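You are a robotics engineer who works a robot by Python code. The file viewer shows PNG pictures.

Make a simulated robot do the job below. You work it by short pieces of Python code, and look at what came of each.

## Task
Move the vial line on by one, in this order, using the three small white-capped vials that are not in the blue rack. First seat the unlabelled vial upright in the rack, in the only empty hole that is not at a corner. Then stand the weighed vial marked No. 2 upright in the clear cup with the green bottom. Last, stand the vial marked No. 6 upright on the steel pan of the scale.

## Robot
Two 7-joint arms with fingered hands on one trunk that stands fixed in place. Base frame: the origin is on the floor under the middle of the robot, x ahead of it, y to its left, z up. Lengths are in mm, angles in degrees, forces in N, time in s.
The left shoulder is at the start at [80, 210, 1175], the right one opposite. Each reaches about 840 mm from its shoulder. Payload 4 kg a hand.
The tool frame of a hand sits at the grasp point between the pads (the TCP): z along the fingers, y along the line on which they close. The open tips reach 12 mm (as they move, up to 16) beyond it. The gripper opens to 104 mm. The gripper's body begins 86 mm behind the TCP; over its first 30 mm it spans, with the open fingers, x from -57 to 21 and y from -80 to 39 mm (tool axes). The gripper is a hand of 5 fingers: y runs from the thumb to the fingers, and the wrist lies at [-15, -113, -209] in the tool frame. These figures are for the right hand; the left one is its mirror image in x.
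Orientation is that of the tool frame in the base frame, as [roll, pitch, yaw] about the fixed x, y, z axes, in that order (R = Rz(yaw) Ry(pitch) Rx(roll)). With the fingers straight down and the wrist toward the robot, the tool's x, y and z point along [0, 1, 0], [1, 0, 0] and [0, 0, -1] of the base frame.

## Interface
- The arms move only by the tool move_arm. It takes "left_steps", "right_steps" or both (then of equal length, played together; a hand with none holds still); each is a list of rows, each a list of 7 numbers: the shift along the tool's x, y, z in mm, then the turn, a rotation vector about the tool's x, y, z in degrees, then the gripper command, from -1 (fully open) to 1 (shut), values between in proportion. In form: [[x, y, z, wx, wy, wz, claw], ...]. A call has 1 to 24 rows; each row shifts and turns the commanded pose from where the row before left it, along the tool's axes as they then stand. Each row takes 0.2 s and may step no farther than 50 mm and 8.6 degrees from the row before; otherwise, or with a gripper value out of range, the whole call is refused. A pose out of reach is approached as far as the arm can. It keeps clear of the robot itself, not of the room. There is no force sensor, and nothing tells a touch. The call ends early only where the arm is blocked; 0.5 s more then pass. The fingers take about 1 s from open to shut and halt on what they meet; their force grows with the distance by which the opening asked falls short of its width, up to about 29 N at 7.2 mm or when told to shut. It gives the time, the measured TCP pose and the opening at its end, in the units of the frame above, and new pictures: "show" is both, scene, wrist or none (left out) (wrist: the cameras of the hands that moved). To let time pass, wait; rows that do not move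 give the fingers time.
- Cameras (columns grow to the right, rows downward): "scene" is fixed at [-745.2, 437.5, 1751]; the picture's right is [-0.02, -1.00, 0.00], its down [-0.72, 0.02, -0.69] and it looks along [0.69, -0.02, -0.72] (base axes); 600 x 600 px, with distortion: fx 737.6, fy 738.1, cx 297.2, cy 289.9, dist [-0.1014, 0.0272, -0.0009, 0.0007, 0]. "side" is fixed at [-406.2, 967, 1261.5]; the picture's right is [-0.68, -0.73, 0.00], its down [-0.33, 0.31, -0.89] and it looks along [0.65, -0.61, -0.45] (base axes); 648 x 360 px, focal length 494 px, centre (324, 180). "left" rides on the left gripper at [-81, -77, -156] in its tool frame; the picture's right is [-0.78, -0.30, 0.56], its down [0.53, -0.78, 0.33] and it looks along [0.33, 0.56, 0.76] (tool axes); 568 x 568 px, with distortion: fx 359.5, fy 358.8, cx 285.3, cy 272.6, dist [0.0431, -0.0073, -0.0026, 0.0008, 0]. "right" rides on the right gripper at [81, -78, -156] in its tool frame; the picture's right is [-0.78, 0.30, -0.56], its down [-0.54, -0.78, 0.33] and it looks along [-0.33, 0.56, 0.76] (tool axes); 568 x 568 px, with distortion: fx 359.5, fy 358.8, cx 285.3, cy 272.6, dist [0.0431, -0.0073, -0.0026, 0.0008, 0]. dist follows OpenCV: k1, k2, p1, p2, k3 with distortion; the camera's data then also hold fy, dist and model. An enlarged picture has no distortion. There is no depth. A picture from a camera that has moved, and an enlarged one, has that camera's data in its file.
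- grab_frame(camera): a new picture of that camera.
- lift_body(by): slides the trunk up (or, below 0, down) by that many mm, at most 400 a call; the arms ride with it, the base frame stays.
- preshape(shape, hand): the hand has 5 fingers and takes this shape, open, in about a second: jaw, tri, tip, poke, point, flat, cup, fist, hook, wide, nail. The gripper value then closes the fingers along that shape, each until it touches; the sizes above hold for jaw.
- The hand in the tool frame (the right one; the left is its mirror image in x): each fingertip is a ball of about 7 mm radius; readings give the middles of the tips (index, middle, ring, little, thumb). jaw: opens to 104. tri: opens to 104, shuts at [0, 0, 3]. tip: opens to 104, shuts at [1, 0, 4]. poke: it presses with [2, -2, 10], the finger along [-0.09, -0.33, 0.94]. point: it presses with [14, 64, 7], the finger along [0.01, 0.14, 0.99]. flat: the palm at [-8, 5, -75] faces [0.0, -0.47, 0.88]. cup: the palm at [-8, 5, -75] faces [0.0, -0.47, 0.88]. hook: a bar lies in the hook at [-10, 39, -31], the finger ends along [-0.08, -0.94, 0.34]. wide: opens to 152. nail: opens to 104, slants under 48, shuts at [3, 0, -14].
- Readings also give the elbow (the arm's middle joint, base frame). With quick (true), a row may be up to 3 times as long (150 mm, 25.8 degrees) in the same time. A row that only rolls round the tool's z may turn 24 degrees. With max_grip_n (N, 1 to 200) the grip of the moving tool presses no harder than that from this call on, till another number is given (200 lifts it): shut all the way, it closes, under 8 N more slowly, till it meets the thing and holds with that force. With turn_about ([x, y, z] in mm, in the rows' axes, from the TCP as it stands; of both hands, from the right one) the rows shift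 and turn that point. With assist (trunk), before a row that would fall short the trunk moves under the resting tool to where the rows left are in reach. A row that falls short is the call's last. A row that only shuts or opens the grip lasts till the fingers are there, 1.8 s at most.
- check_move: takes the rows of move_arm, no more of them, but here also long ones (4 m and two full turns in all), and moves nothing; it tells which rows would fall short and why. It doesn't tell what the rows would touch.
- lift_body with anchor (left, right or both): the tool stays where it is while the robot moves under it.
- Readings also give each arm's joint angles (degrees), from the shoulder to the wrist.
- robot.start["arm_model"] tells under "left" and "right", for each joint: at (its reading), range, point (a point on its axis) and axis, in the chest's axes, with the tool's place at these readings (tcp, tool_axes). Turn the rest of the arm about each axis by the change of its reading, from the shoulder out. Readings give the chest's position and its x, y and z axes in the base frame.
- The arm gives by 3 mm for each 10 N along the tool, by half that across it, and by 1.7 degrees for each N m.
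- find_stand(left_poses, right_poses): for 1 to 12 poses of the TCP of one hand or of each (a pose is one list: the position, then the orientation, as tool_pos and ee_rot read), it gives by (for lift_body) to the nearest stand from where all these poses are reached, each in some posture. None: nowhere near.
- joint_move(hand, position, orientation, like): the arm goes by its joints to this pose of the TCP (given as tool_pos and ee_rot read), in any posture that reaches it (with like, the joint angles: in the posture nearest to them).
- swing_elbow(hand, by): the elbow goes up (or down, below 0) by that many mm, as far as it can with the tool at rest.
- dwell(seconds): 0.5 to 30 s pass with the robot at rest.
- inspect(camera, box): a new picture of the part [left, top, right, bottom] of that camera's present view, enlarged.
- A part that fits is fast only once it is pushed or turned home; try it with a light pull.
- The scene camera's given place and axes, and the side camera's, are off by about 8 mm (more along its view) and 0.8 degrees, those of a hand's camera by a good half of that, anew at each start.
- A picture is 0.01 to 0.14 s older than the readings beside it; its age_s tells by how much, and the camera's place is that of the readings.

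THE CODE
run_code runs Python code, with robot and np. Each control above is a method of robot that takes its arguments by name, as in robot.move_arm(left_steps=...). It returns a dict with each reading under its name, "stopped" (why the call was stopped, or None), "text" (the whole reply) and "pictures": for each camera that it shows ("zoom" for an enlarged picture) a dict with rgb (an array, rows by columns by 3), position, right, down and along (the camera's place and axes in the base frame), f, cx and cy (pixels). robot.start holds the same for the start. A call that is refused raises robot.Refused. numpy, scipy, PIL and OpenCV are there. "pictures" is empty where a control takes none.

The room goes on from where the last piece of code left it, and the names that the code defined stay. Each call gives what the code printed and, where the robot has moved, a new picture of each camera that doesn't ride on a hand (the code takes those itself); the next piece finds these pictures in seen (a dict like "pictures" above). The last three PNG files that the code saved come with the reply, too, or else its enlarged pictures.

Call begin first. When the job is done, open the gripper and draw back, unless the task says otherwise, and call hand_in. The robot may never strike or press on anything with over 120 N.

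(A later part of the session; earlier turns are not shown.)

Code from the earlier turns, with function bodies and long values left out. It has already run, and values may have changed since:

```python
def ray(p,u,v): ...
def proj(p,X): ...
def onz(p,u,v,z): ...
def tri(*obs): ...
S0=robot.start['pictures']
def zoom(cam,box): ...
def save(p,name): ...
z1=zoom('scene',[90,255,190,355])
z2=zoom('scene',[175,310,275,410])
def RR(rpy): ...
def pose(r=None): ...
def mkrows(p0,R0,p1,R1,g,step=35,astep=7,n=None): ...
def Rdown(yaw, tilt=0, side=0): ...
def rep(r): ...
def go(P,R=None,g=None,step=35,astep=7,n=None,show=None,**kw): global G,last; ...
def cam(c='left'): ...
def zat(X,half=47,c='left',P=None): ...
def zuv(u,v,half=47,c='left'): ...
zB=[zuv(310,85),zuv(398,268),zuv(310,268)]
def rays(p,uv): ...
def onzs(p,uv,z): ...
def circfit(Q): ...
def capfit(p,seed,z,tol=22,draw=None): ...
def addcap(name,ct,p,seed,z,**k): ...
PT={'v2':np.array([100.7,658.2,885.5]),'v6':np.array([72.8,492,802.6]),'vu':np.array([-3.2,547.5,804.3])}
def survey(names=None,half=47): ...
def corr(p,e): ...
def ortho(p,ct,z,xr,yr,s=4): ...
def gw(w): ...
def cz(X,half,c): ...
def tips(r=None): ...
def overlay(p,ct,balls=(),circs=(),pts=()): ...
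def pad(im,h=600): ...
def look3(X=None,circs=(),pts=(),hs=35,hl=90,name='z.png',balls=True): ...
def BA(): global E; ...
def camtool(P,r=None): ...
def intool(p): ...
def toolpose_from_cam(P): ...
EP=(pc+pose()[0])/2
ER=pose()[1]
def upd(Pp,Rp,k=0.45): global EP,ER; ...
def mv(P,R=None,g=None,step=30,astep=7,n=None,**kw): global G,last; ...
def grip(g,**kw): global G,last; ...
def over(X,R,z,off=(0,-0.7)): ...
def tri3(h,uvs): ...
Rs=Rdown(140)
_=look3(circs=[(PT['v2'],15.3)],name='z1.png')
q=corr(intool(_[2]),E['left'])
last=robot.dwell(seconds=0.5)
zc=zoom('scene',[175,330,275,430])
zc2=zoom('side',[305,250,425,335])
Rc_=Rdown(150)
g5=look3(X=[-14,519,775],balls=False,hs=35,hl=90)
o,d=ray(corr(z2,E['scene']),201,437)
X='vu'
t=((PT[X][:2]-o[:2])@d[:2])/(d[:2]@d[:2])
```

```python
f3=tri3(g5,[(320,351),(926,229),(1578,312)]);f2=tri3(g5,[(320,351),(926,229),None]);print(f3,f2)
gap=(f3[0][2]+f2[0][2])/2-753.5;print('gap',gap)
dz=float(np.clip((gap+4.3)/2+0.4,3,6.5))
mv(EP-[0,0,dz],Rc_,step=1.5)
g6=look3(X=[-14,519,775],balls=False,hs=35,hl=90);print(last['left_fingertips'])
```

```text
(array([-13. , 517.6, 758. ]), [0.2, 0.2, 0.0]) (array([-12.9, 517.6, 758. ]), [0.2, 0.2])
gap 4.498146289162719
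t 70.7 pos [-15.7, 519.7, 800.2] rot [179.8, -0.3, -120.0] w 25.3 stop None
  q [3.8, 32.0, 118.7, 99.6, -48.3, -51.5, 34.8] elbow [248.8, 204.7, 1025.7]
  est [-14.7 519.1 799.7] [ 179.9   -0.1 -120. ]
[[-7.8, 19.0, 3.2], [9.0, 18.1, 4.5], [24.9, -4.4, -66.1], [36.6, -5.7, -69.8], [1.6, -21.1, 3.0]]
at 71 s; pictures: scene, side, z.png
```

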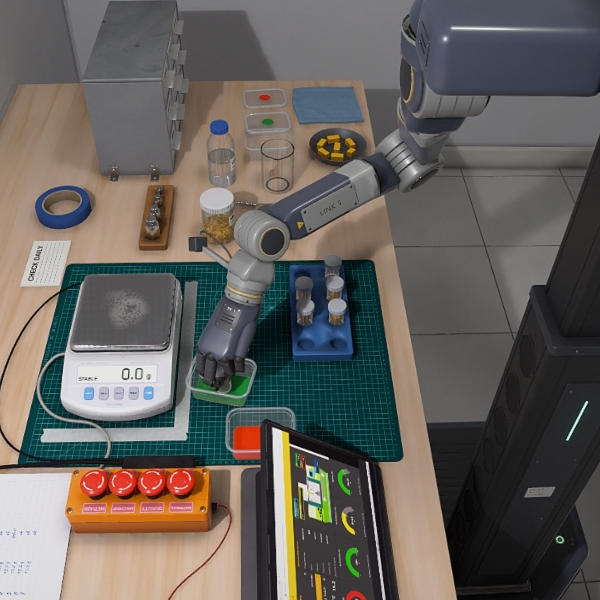

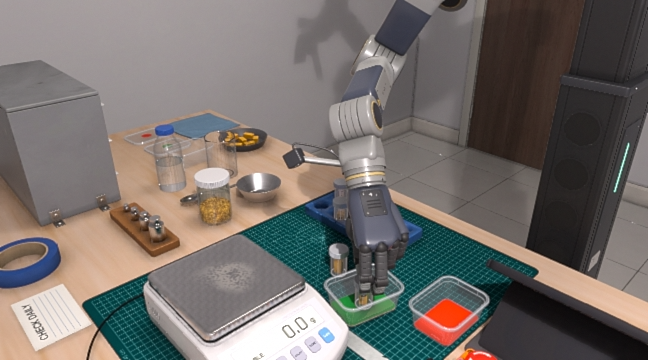

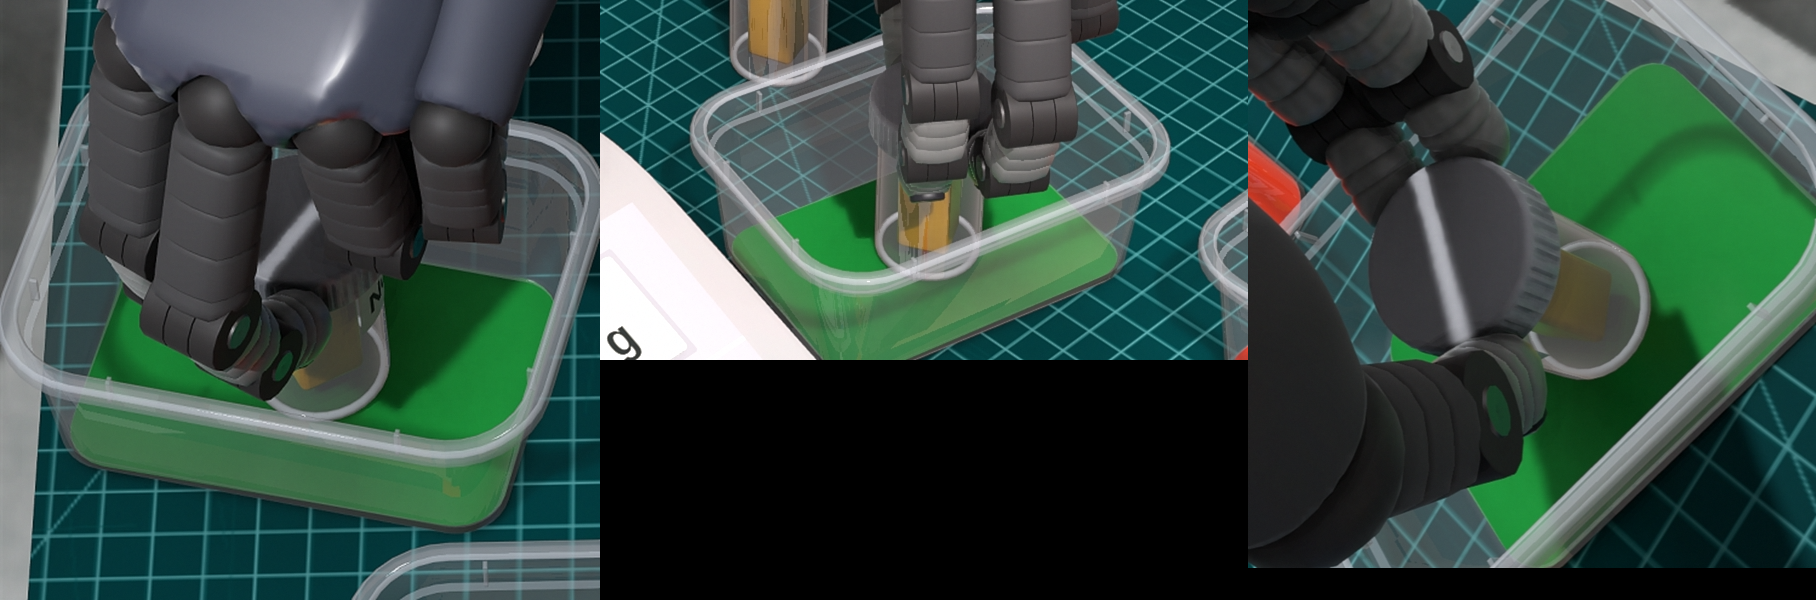

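```python
print(tri3(g6,[(323,367),(928,245),(1584,310)]))
grip(gw(41))
last=robot.dwell(seconds=0.5)
g7=look3(X=[-14,519,775],balls=False,hs=35,hl=90)
```

```text
(array([-14.4, 517.7, 754.2]), [0.5, 0.5, 0.4])
t 72.2 pos [-15.6, 519.6, 800.4] rot [179.8, -0.3, -120.0] w 41.0 stop None
  q [3.8, 32.0, 118.7, 99.6, -48.3, -51.6, 34.8] elbow [248.8, 204.7, 1025.7]
[[-8.0, 27.6, 4.1], [9.5, 27.6, 4.2], [24.8, -6.9, -56.3], [37.1, -7.6, -62.8], [-0.4, -28.1, 3.7]]
at 73 s; pictures: scene, side, z.png
```

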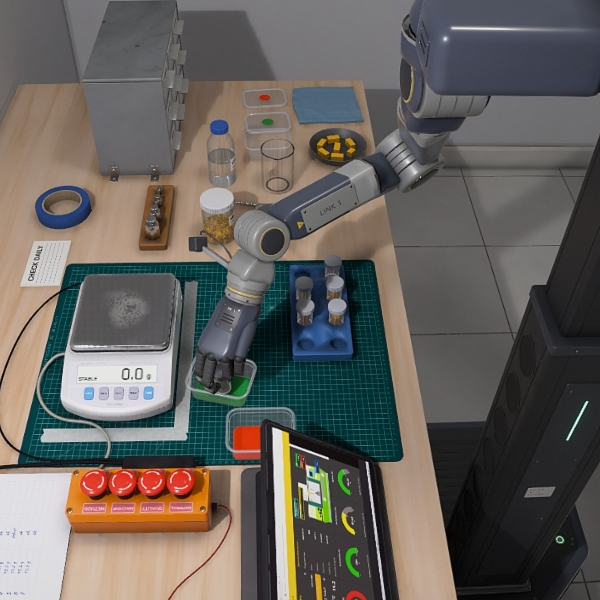

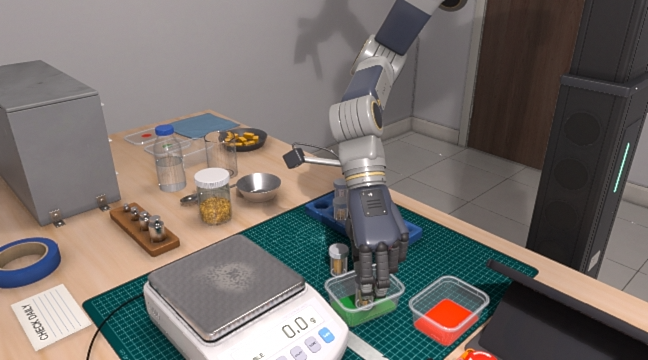

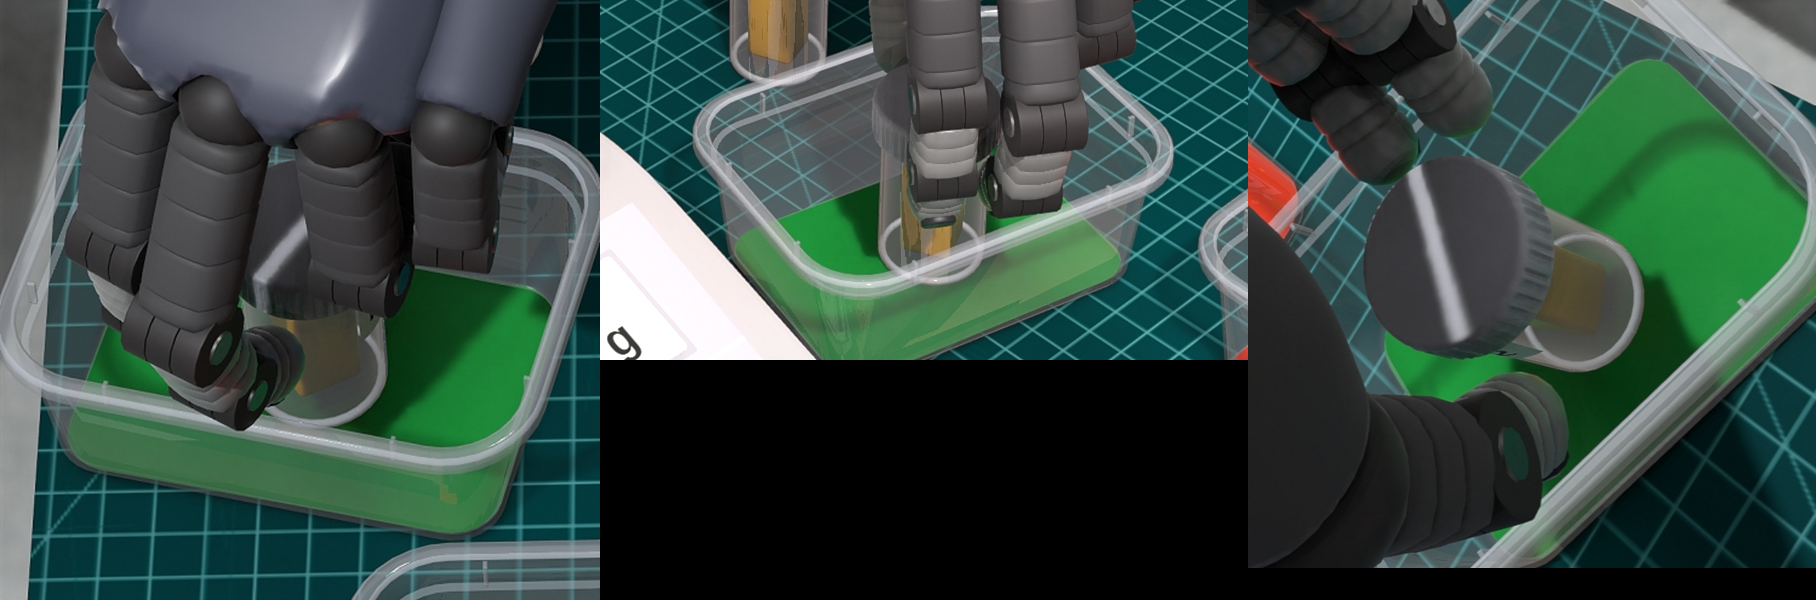

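```python
mv(EP+[0,0,20],Rc_,step=4)
mv([EP[0],EP[1],860],Rc_,step=15)
R6=Rdown(125)
mv(over(PT['v6'],R6,860,off=(0,0)),R6,step=25,astep=5,g=gw(44))
mv(over(PT['v6'],R6,820,off=(0,0)),R6,step=12)
_=look3(circs=[(PT['v6'],15.3)])
```

```text
t 74.2 pos [-14.8, 517.4, 820.8] rot [179.9, 0.1, -119.9] w 41.9 stop None
  q [4.1, 32.7, 117.2, 103.3, -47.4, -54.7, 32.5] elbow [251.4, 204.4, 1029.6]
  est [-14.7 518.4 820. ] [ 180.    0. -120.]
t 75.4 pos [-13.8, 519.3, 861.8] rot [179.9, 0.1, -119.9] w 41.9 stop None
  q [6.3, 33.6, 112.1, 109.5, -47.6, -61.4, 28.7] elbow [255.0, 213.9, 1029.3]
  est [-14.2 518.7 860.3] [ 180.    0. -120.]
t 77.2 pos [68.5, 490.0, 860.3] rot [179.7, 0.1, -144.8] w 44.0 stop None
  q [-20.9, 39.9, 130.0, 118.3, -35.6, -53.4, 10.5] elbow [264.8, 122.3, 1049.2]
  est [ 69.  489.2 860. ] [ 179.9    0.  -144.9]
t 78.4 pos [70.1, 488.0, 818.9] rot [-179.8, 0.3, -144.8] w 44.0 stop None
  q [-21.9, 39.2, 134.9, 111.7, -33.4, -46.3, 11.8] elbow [260.6, 121.8, 1051.6]
  est [ 69.2 488.6 819.5] [-179.9    0.1 -144.9]
at 78 s; pictures: scene, side, z.png
```

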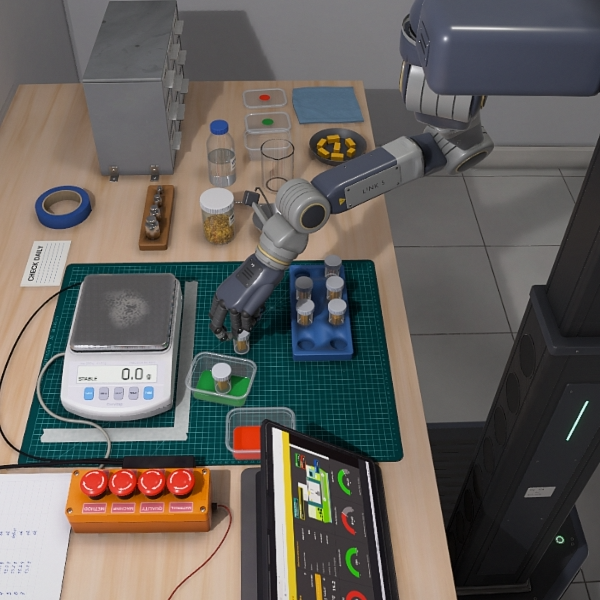

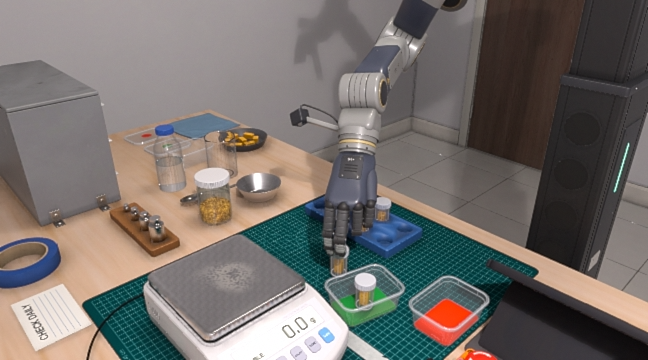

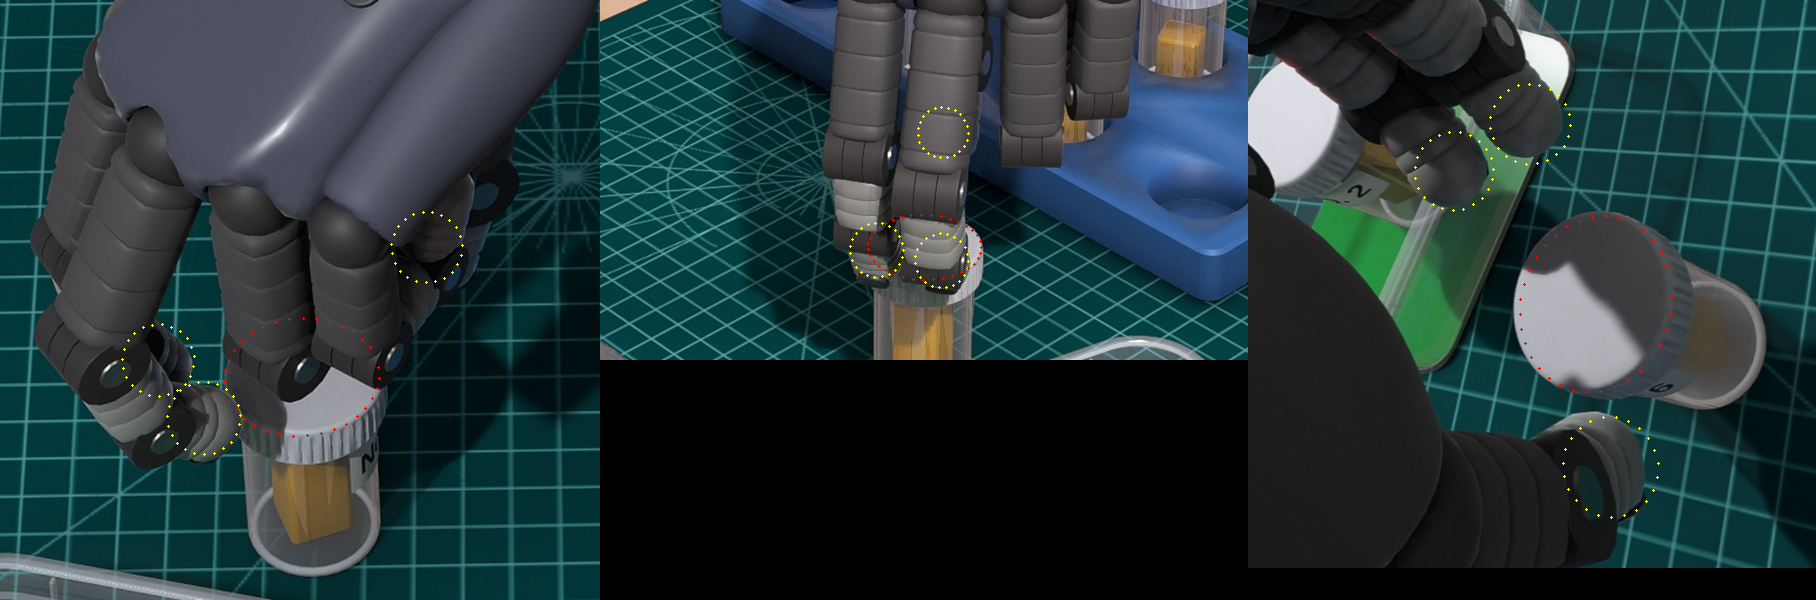

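```python
q=corr(intool(_[2]),E['left']);ct=onz(q,1592-1248,301,EP[2]-PT['v6'][2]);print('cap in tool',ct,'world',EP+ER.apply(ct))
X=(EP+ER.apply(ct)+PT['v6'])/2
mv(over(X,R6,797.0,off=(0,-0.3)),R6,step=5)
_=look3(circs=[(PT['v6'],15.3)],name='z1.png')
```

```text
cap in tool [-0.9  1.2 20.8] world [ 69.4 490.  798.7]
t 79.8 pos [70.2, 491.2, 797.9] rot [179.9, -0.2, -144.9] w 44.0 stop None
  q [-21.3, 38.5, 136.0, 107.2, -34.3, -42.3, 13.2] elbow [261.7, 124.6, 1050.4]
  est [ 69.5 489.9 797.2] [ 180.    -0.1 -145. ]
at 80 s; pictures: scene, side, z1.png
```

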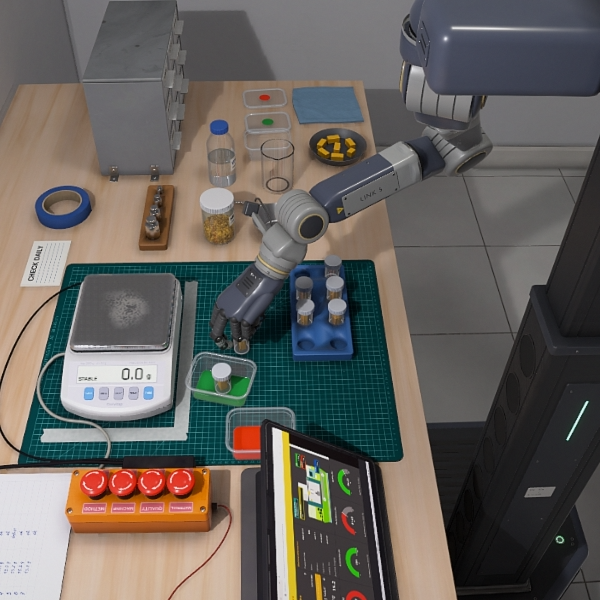

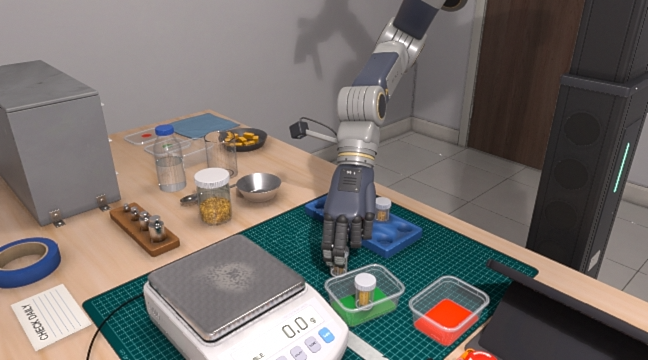

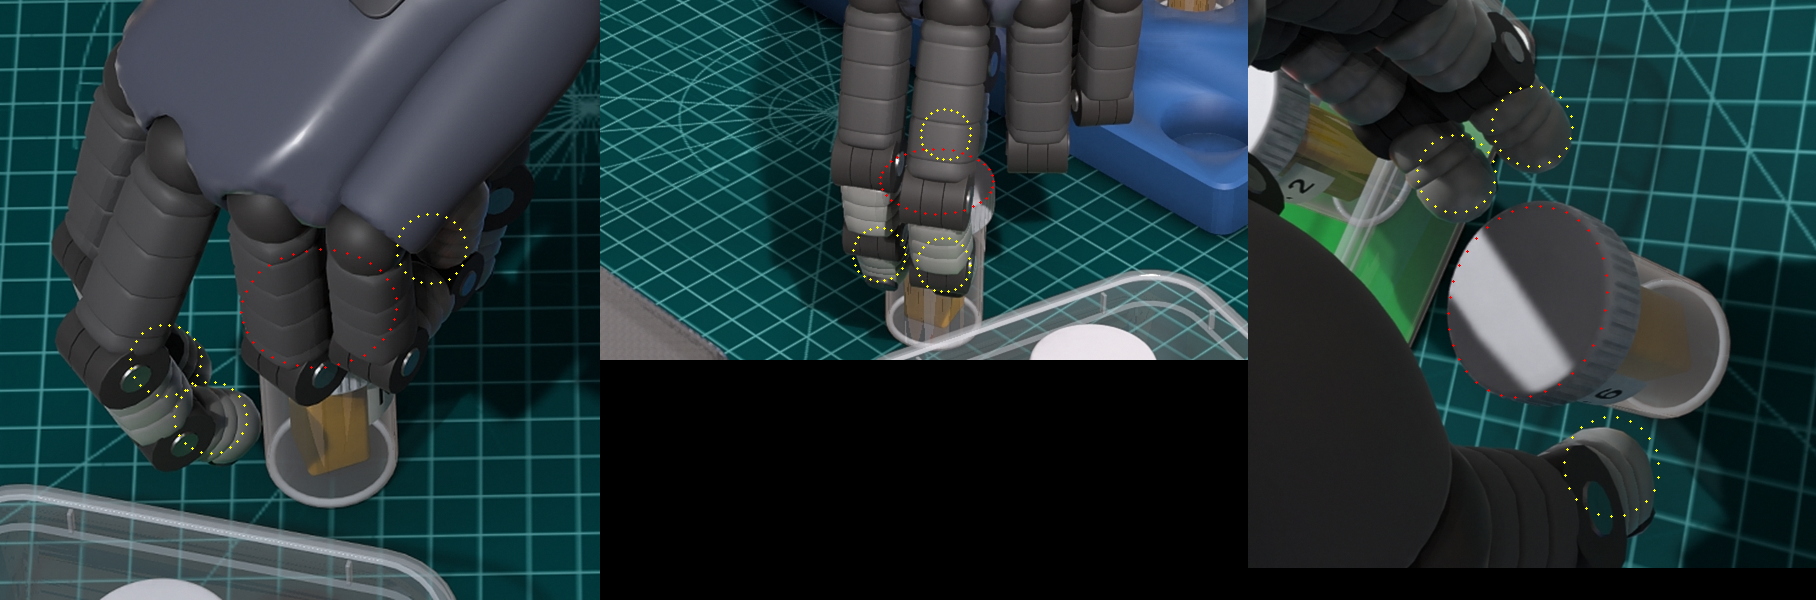

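```python
q=corr(intool(_[2]),E['left']);print('cap in tool',onz(q,1527-1248,299,-1.5))
grip(1,max_grip_n=7)
last=robot.dwell(seconds=0.5);rep(last);print(last['left_fingertips'])
Z6=EP[2]
mv(EP+[0,0,12],R6,step=4)
mv([EP[0],EP[1],925],R6,step=15);print(last['left_fingertips'])
g3=look3(X=EP-[0,0,20],balls=False)
zp=zoom('scene',[55,250,195,390]);zp2=zoom('side',[130,220,330,350])
save(np.hstack([ortho(p,ct,831,(-20,200),(560,790),s=3) for p,ct in [(zp,'scene'),(zp2,'side')]]),'o.png')
```

```text
cap in tool [ 0.2  0.3 -1.5]
t 81.1 pos [70.4, 491.3, 798.4] rot [179.9, -0.2, -144.9] w 24.4 stop None
  q [-21.3, 38.6, 136.0, 107.3, -34.3, -42.3, 13.2] elbow [261.7, 124.6, 1050.4]
[[-8.9, 20.5, 3.2], [8.8, 19.0, 4.2], [25.0, -7.2, -56.4], [35.9, -8.2, -64.1], [0.2, -20.5, 2.7]]
t 81.6 pos [70.4, 491.3, 798.4] rot [179.9, -0.2, -144.9] w 24.5 stop None
  q [-21.3, 38.6, 136.0, 107.3, -34.3, -42.3, 13.2] elbow [261.7, 124.6, 1050.4]
[[-8.9, 20.5, 3.2], [8.8, 19.2, 3.9], [24.9, -7.4, -61.4], [35.8, -7.8, -66.8], [0.2, -20.5, 2.7]]
t 82.8 pos [70.1, 489.8, 810.2] rot [179.9, -0.2, -144.9] w 23.5 stop None
  q [-21.2, 39.2, 135.0, 109.5, -34.5, -44.2, 12.5] elbow [262.1, 122.8, 1049.6]
  est [ 69.9 489.8 809.6] [ 180.    -0.1 -145. ]
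t 85.2 pos [69.6, 490.1, 925.5] rot [-179.8, 0.3, -145.2] w 24.1 stop None
  q [-15.6, 39.1, 118.1, 127.5, -38.8, -67.1, 6.8] elbow [265.3, 139.6, 1047.3]
  est [ 69.7 489.8 924.9] [-179.9    0.1 -145.1]
[[-8.7, 18.9, 3.7], [9.6, 18.3, 4.4], [24.8, -4.0, -64.8], [37.2, -5.8, -70.1], [0.4, -22.5, 3.3]]
at 85 s; pictures: scene, side, z.png, o.png
```

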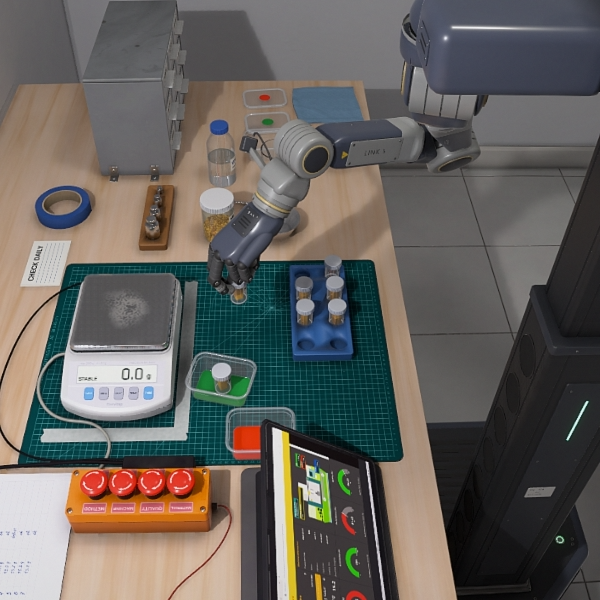

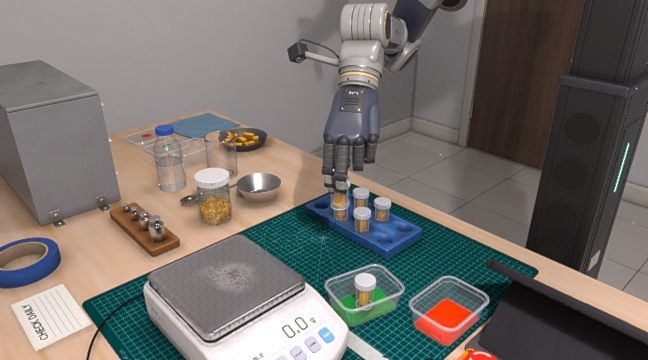

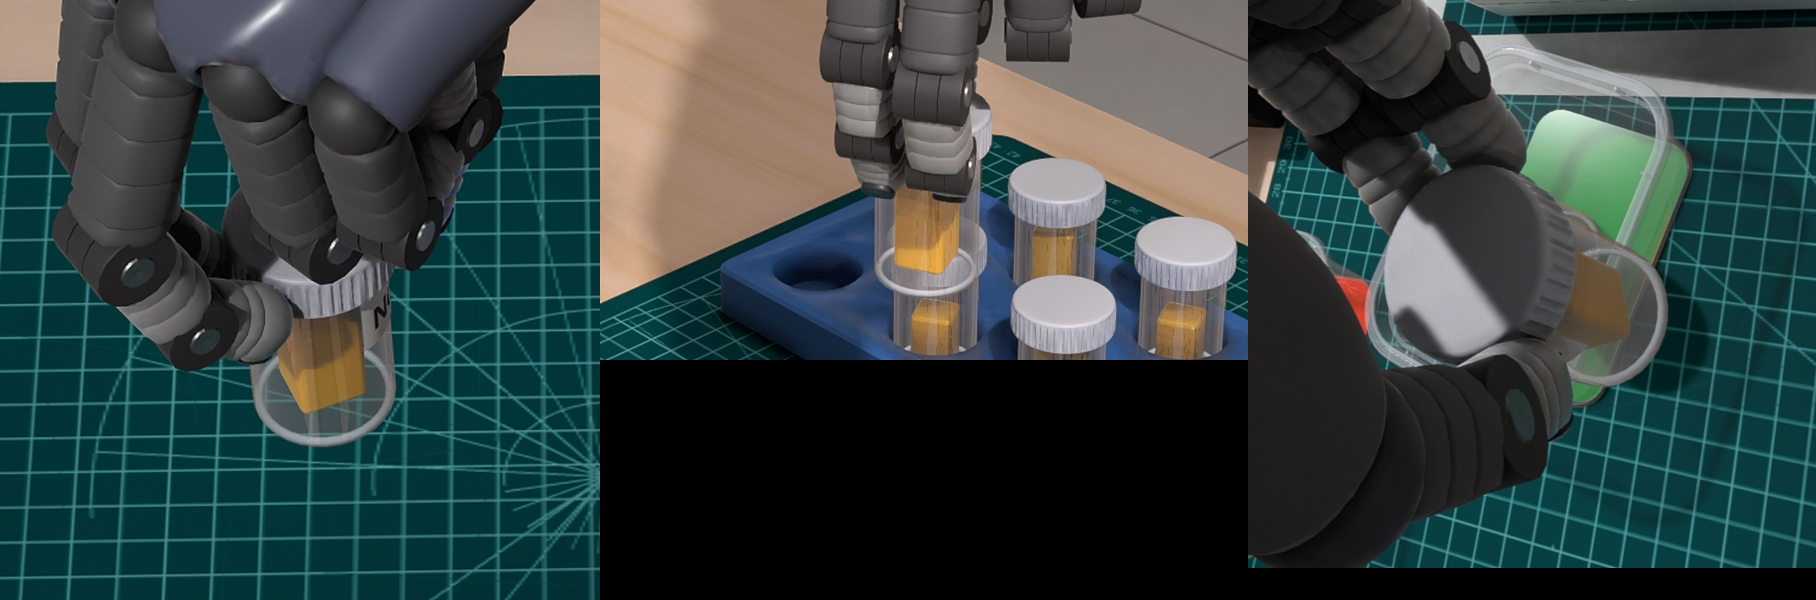

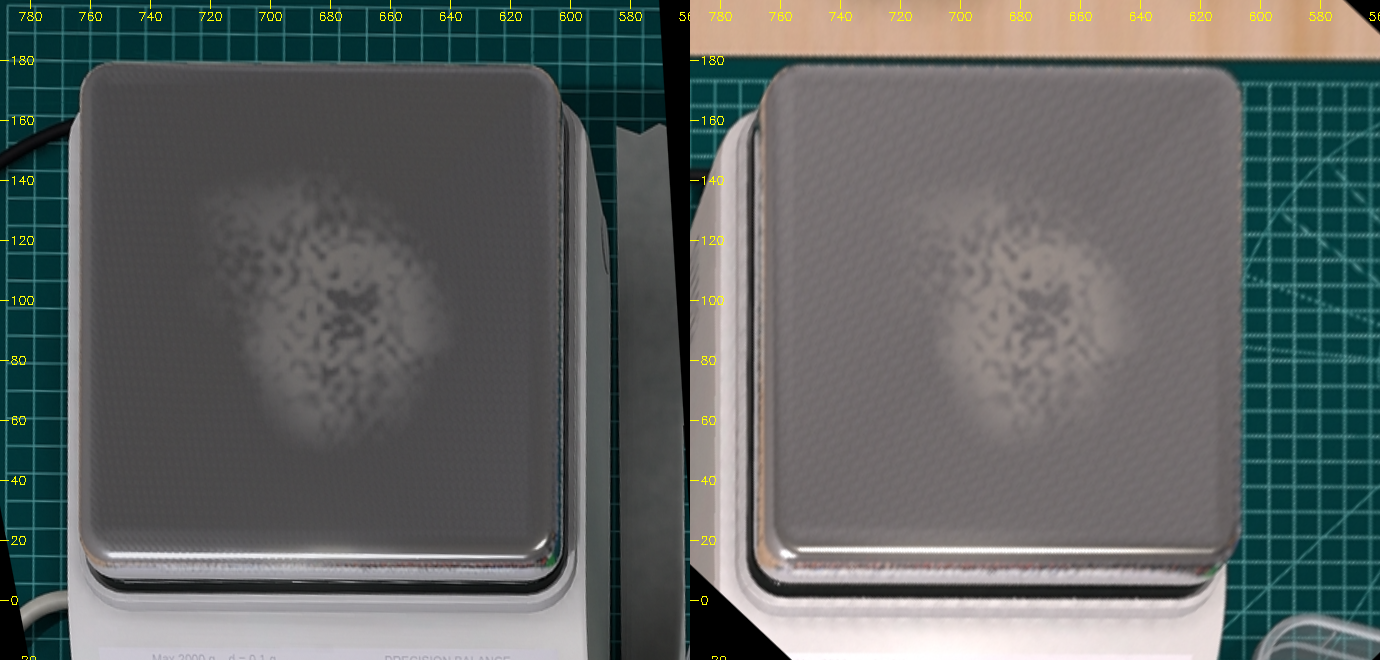

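```python
mv([96,683,925],R6,step=20)
mv([96,683,895],R6,step=10)
mv([96,683,882],R6,step=4)
g8=look3(X=[96,683,855],balls=False)
def disp():
    return zoom('scene',[65,330,175,440])
o,d=ray(corr(z1,E['scene']),311,311);X='v2';t=((PT[X][:2]-o[:2])@d[:2])/(d[:2]@d[:2]);print('v2 foot',o+t*d,tri((corr(z1,E['scene']),311,311),(corr(zB[0],E['left']),380,389)))
```

```text
t 87.6 pos [96.3, 683.2, 923.2] rot [-179.7, 0.2, -145.2] w 24.0 stop None
  q [34.3, 47.0, 74.1, 88.5, -53.6, -64.6, 13.6] elbow [268.9, 318.8, 1067.3]
  est [ 96.1 682.7 923.9] [-179.9    0.1 -145.1]
t 89.2 pos [96.5, 682.7, 895.8] rot [180.0, -0.4, -144.9] w 24.2 stop None
  q [33.6, 44.0, 75.5, 85.6, -53.1, -61.2, 17.3] elbow [260.5, 306.5, 1057.7]
  est [ 96.1 682.7 894.9] [-180.    -0.2 -145. ]
t 90.4 pos [95.2, 684.3, 882.5] rot [180.0, -0.4, -144.9] w 24.2 stop None
  q [33.6, 43.7, 76.9, 84.1, -53.2, -59.2, 17.7] elbow [263.0, 305.6, 1055.0]
  est [ 95.7 683.2 882.1] [-180.    -0.2 -145. ]
v2 foot [ 96.9 654.2 833.1] (array([ 97.1, 654.3, 832.9]), [0.0, 0.0])
at 90 s; pictures: scene, side, z.png
```

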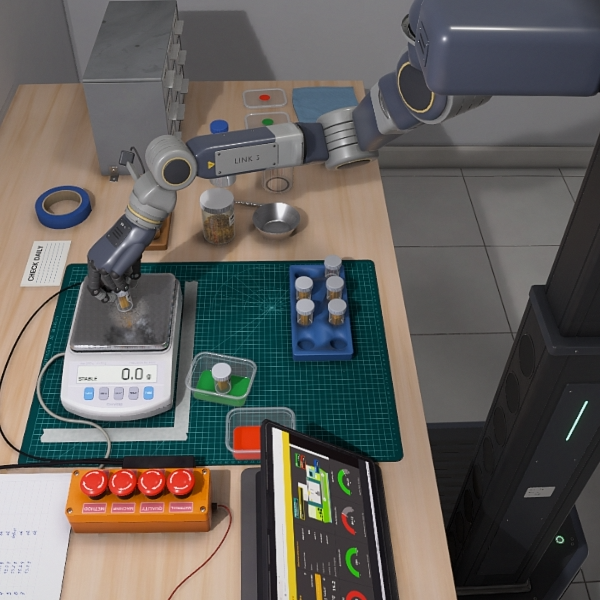

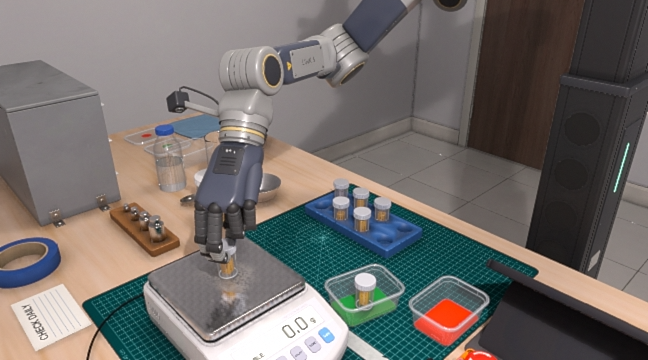

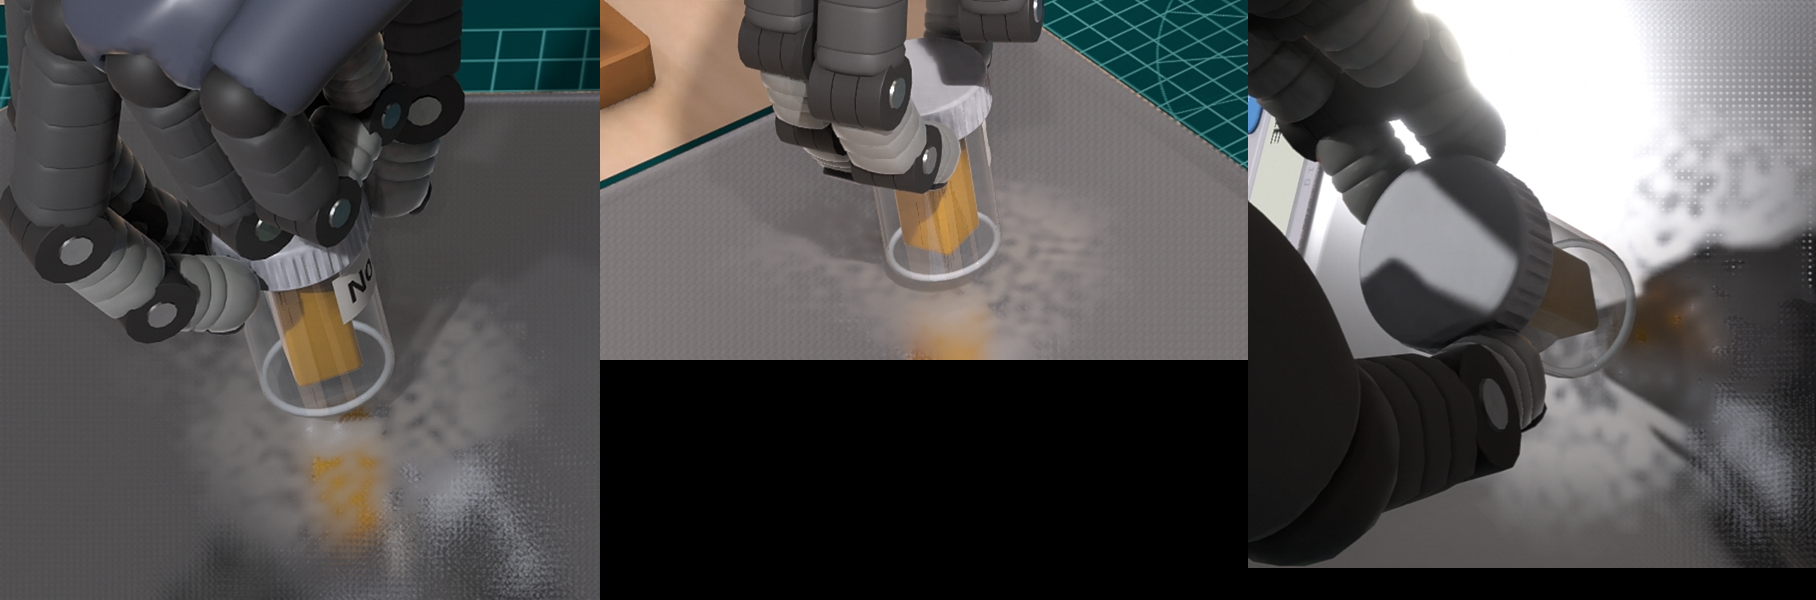

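```python
f3=tri3(g8,[(327,368),(944,248),(1571,308)]);f2=tri3(g8,[(327,368),(944,248),None]);print(f3,f2)
gap=(f3[0][2]+f2[0][2])/2-833.0;print('gap',gap)
dz=float(np.clip((gap+4.1)/2,2,5.5))
mv(EP-[0,0,dz],R6,step=1.2)
last=robot.dwell(seconds=0.5)
g9=look3(X=[96,683,855],balls=False)
```

```text
(array([ 94.8, 681.4, 837.5]), [0.6, 0.5, 0.2]) (array([ 95.5, 681.3, 836.9]), [0.5, 0.5])
gap 4.188265208017697
t 91.4 pos [95.3, 684.6, 878.9] rot [-179.9, -0.1, -145.3] w 24.2 stop None
  q [33.5, 43.1, 77.2, 83.9, -52.2, -58.5, 17.5] elbow [260.1, 305.5, 1051.8]
  est [ 95.3 683.9 878.1] [-180.    -0.  -145.1]
at 92 s; pictures: scene, side, z.png
```

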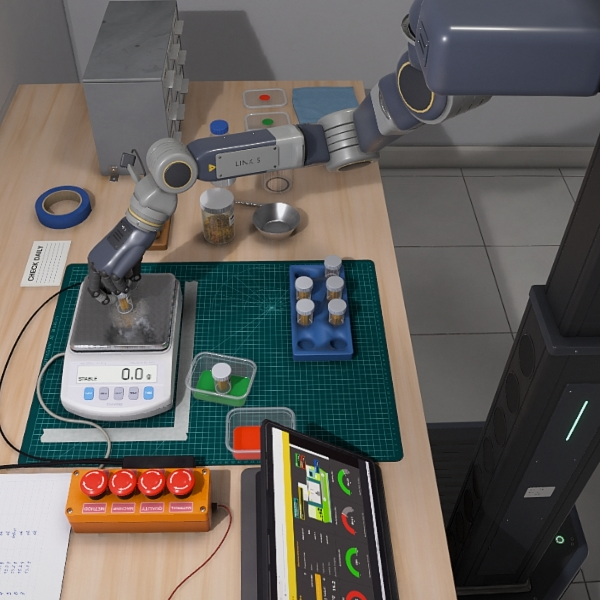

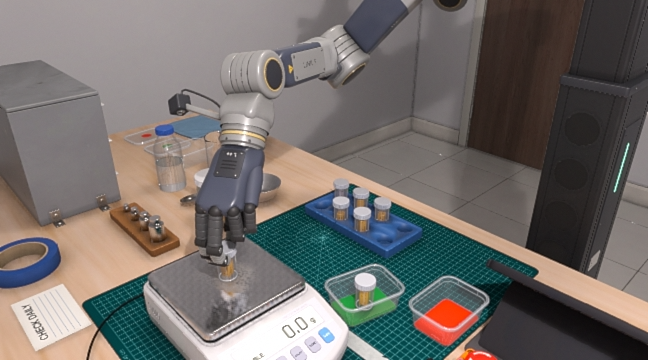

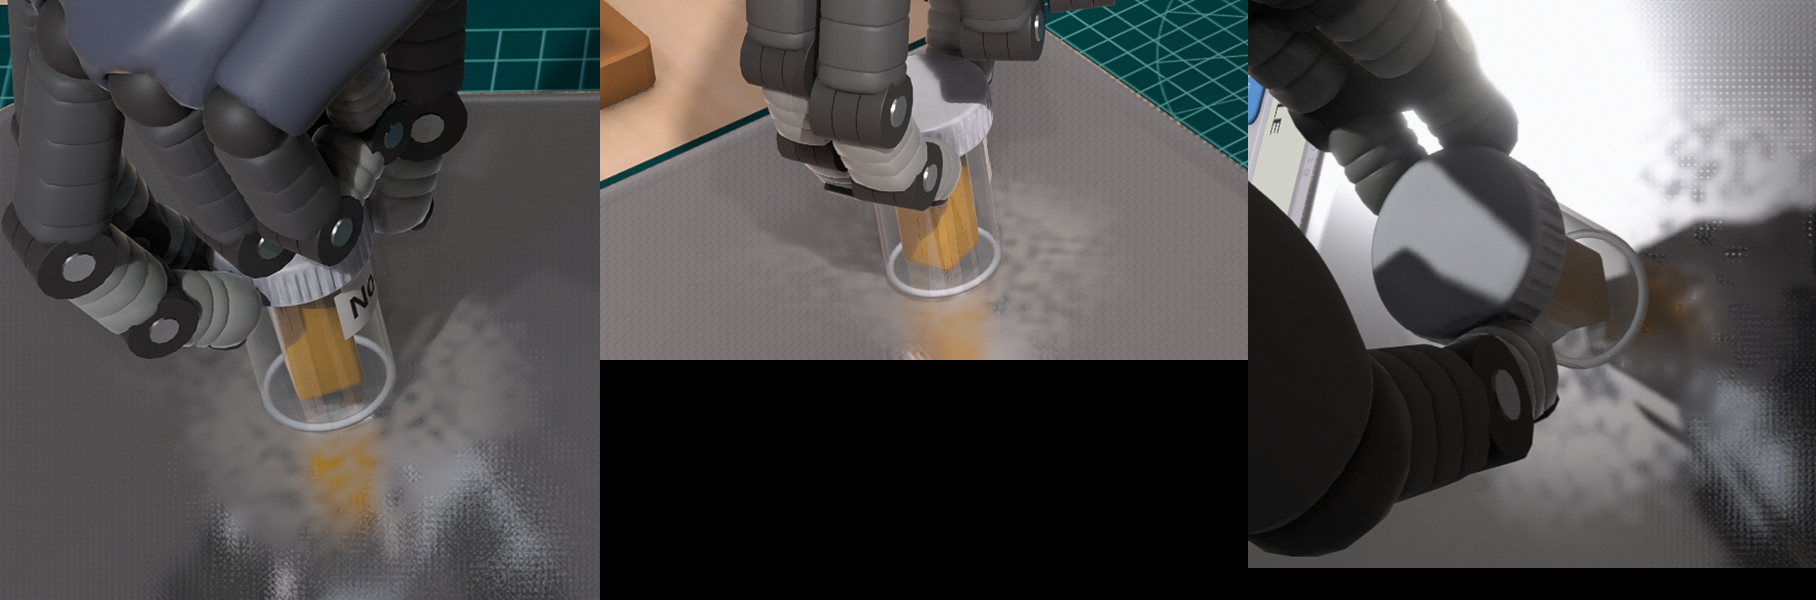

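```python
mv(EP-[0,0,0.9],ER,step=1.2)
last=robot.dwell(seconds=0.5)
g9=look3(X=[96,683,855],balls=False)
```

```text
t 92.4 pos [94.9, 685.9, 878.5] rot [-179.9, -0.1, -145.3] w 24.2 stop None
  q [33.5, 43.1, 77.2, 83.8, -52.2, -58.4, 17.6] elbow [258.2, 304.6, 1051.6]
  est [ 95.1 684.3 877.5] [-179.9   -0.1 -145.2]
at 93 s; pictures: scene, side, z.png
```

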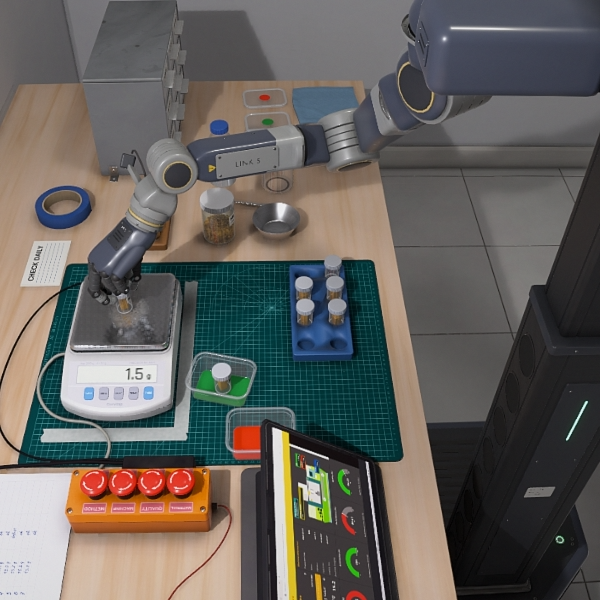

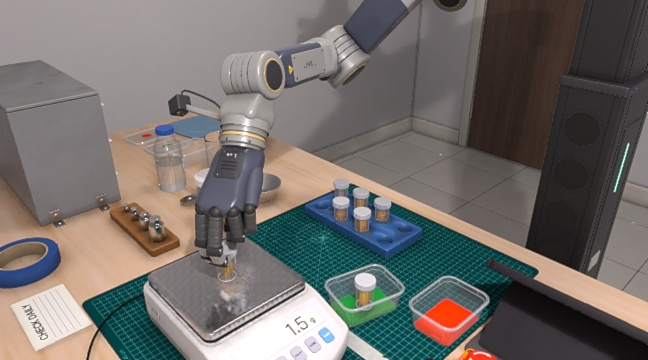

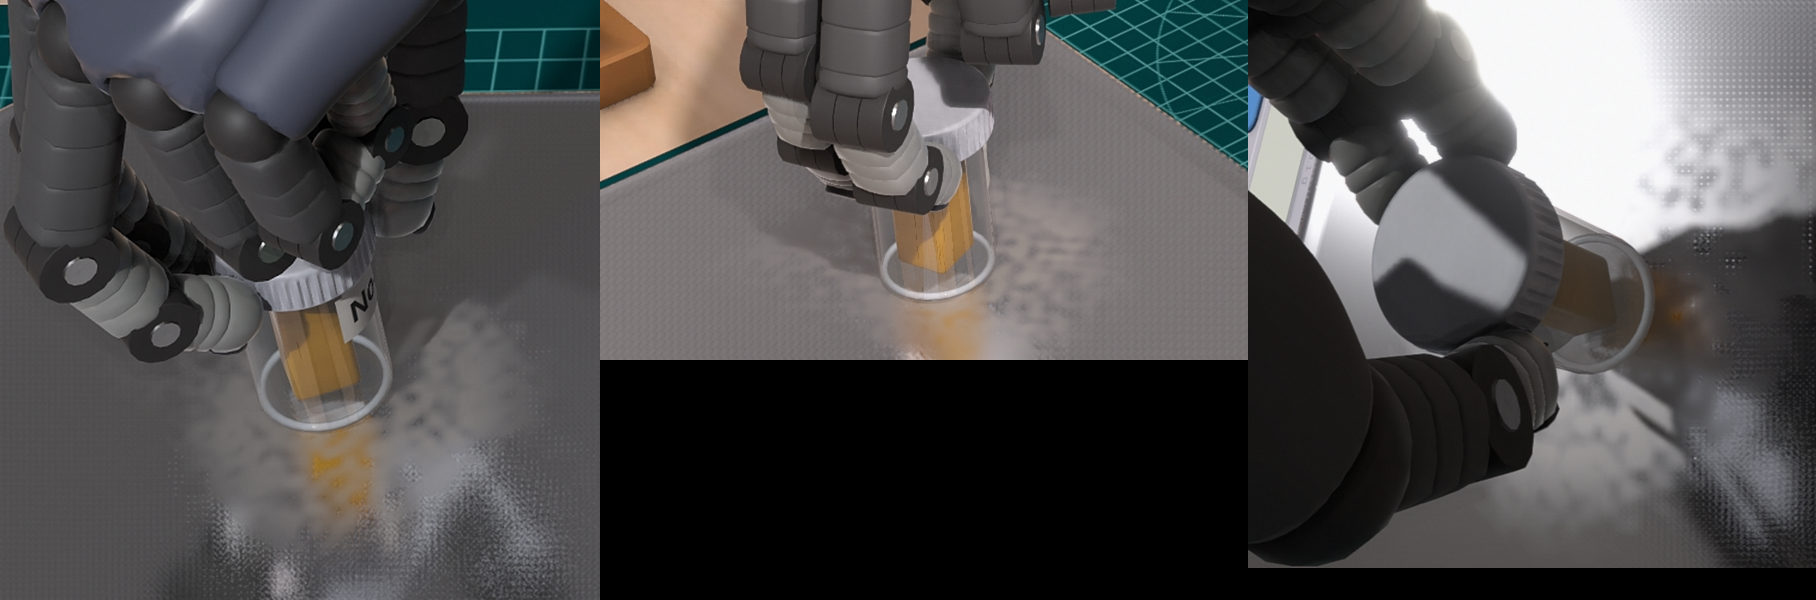

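```python
grip(gw(46))
last=robot.dwell(seconds=1.0)
g10=look3(X=[96,683,855],balls=False)
```

```text
t 94.7 pos [94.8, 685.9, 878.5] rot [-179.9, -0.1, -145.3] w 46.0 stop None
  q [33.5, 43.1, 77.2, 83.8, -52.2, -58.4, 17.6] elbow [258.2, 304.6, 1051.6]
[[-9.1, 29.7, 4.8], [8.9, 30.6, 4.2], [25.2, -7.2, -56.1], [35.6, -7.6, -63.2], [0.3, -31.8, 3.9]]
at 96 s; pictures: scene, side, z.png
```

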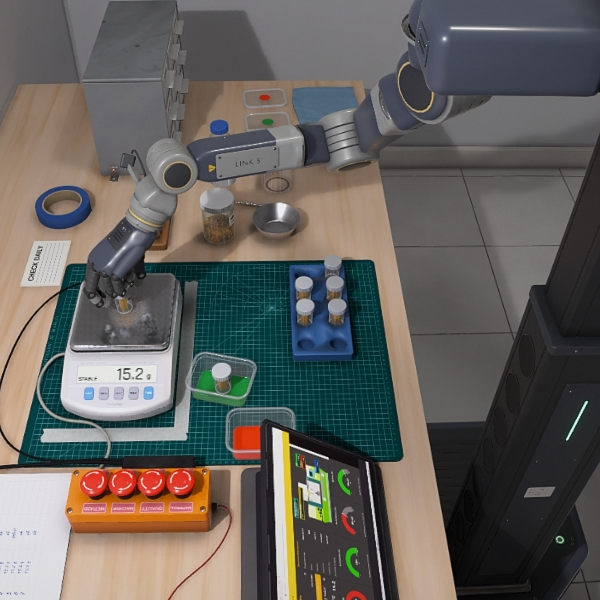

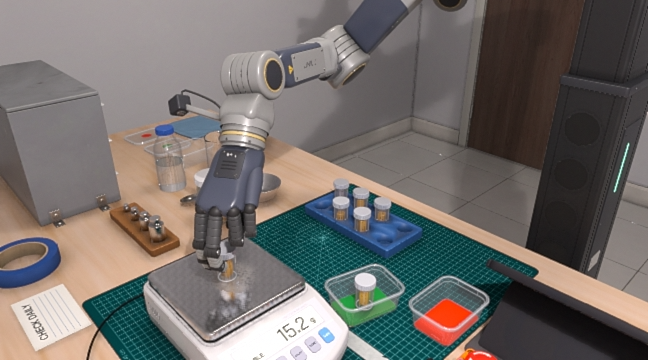

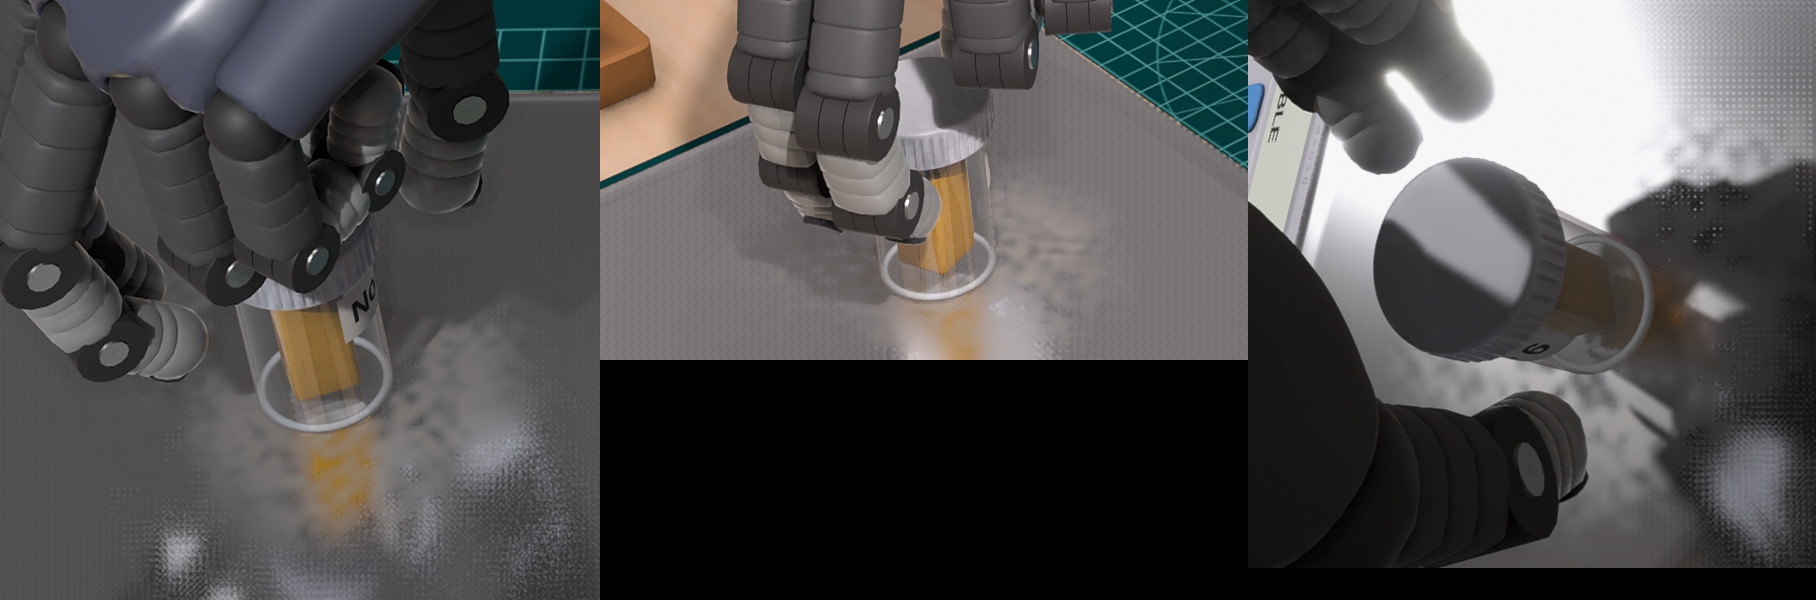

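```python
mv(EP+[0,0,25],R6,step=5)
mv([EP[0],EP[1],970],R6,step=20)
grip(-1,max_grip_n=200)
mv([110,520,1010],Rdown(105),step=25)
last=robot.dwell(seconds=2)
V=cam();q=corr(V,E['left'])
zz=[zuv(*proj(q,X)[0],47) for X in ([95,683,860],[-15,518,780])]
k1=zoom('scene',[60,240,370,450]);k2=zoom('side',[180,165,450,345])
save(np.hstack([pad(k1['rgb']),pad(k2['rgb'])]),'k.png')
save(np.hstack([V['rgb']]+[z['rgb'] for z in zz]),'z.png')
now=cam('scene')
save(np.hstack([S0['scene']['rgb'],now['rgb'],np.clip(np.abs(now['rgb'].astype(int)-S0['scene']['rgb'])*2,0,255).astype(np.uint8)]),'d.png')
```

```text
t 97.0 pos [95.2, 684.7, 902.2] rot [-179.9, 0.0, -145.3] w 46.0 stop None
  q [33.8, 45.1, 75.7, 86.6, -52.9, -61.7, 15.5] elbow [264.3, 311.6, 1057.1]
  est [ 94.9 683.9 902.5] [-180.    -0.  -145.1]
t 98.3 pos [95.8, 684.5, 970.3] rot [179.9, 0.0, -144.8] w 46.0 stop None
  q [35.4, 52.2, 71.2, 92.0, -57.4, -69.5, 10.4] elbow [282.5, 331.7, 1087.0]
  est [ 95.  684.  969.9] [ 180.    -0.  -144.9]
t 103.4 pos [95.8, 684.5, 970.4] rot [179.9, 0.0, -144.8] w 94.9 stop None
  q [35.4, 52.2, 71.2, 92.0, -57.5, -69.5, 10.5] elbow [282.5, 331.7, 1087.0]
[[-7.5, 58.4, 3.4], [9.1, 58.5, 3.5], [25.0, -7.1, -54.5], [37.2, -8.1, -62.2], [-0.4, -59.1, 1.2]]
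t 105.6 pos [110.3, 521.2, 1010.4] rot [179.9, 0.0, -164.8] w 94.9 stop None
  q [7.1, 39.1, 84.8, 132.2, -38.2, -88.7, -15.3] elbow [267.2, 213.7, 1042.6]
  est [ 109.8  520.  1010.2] [ 180.    -0.  -164.9]
at 110 s; pictures: scene, side, k.png, z.png, d.png
```

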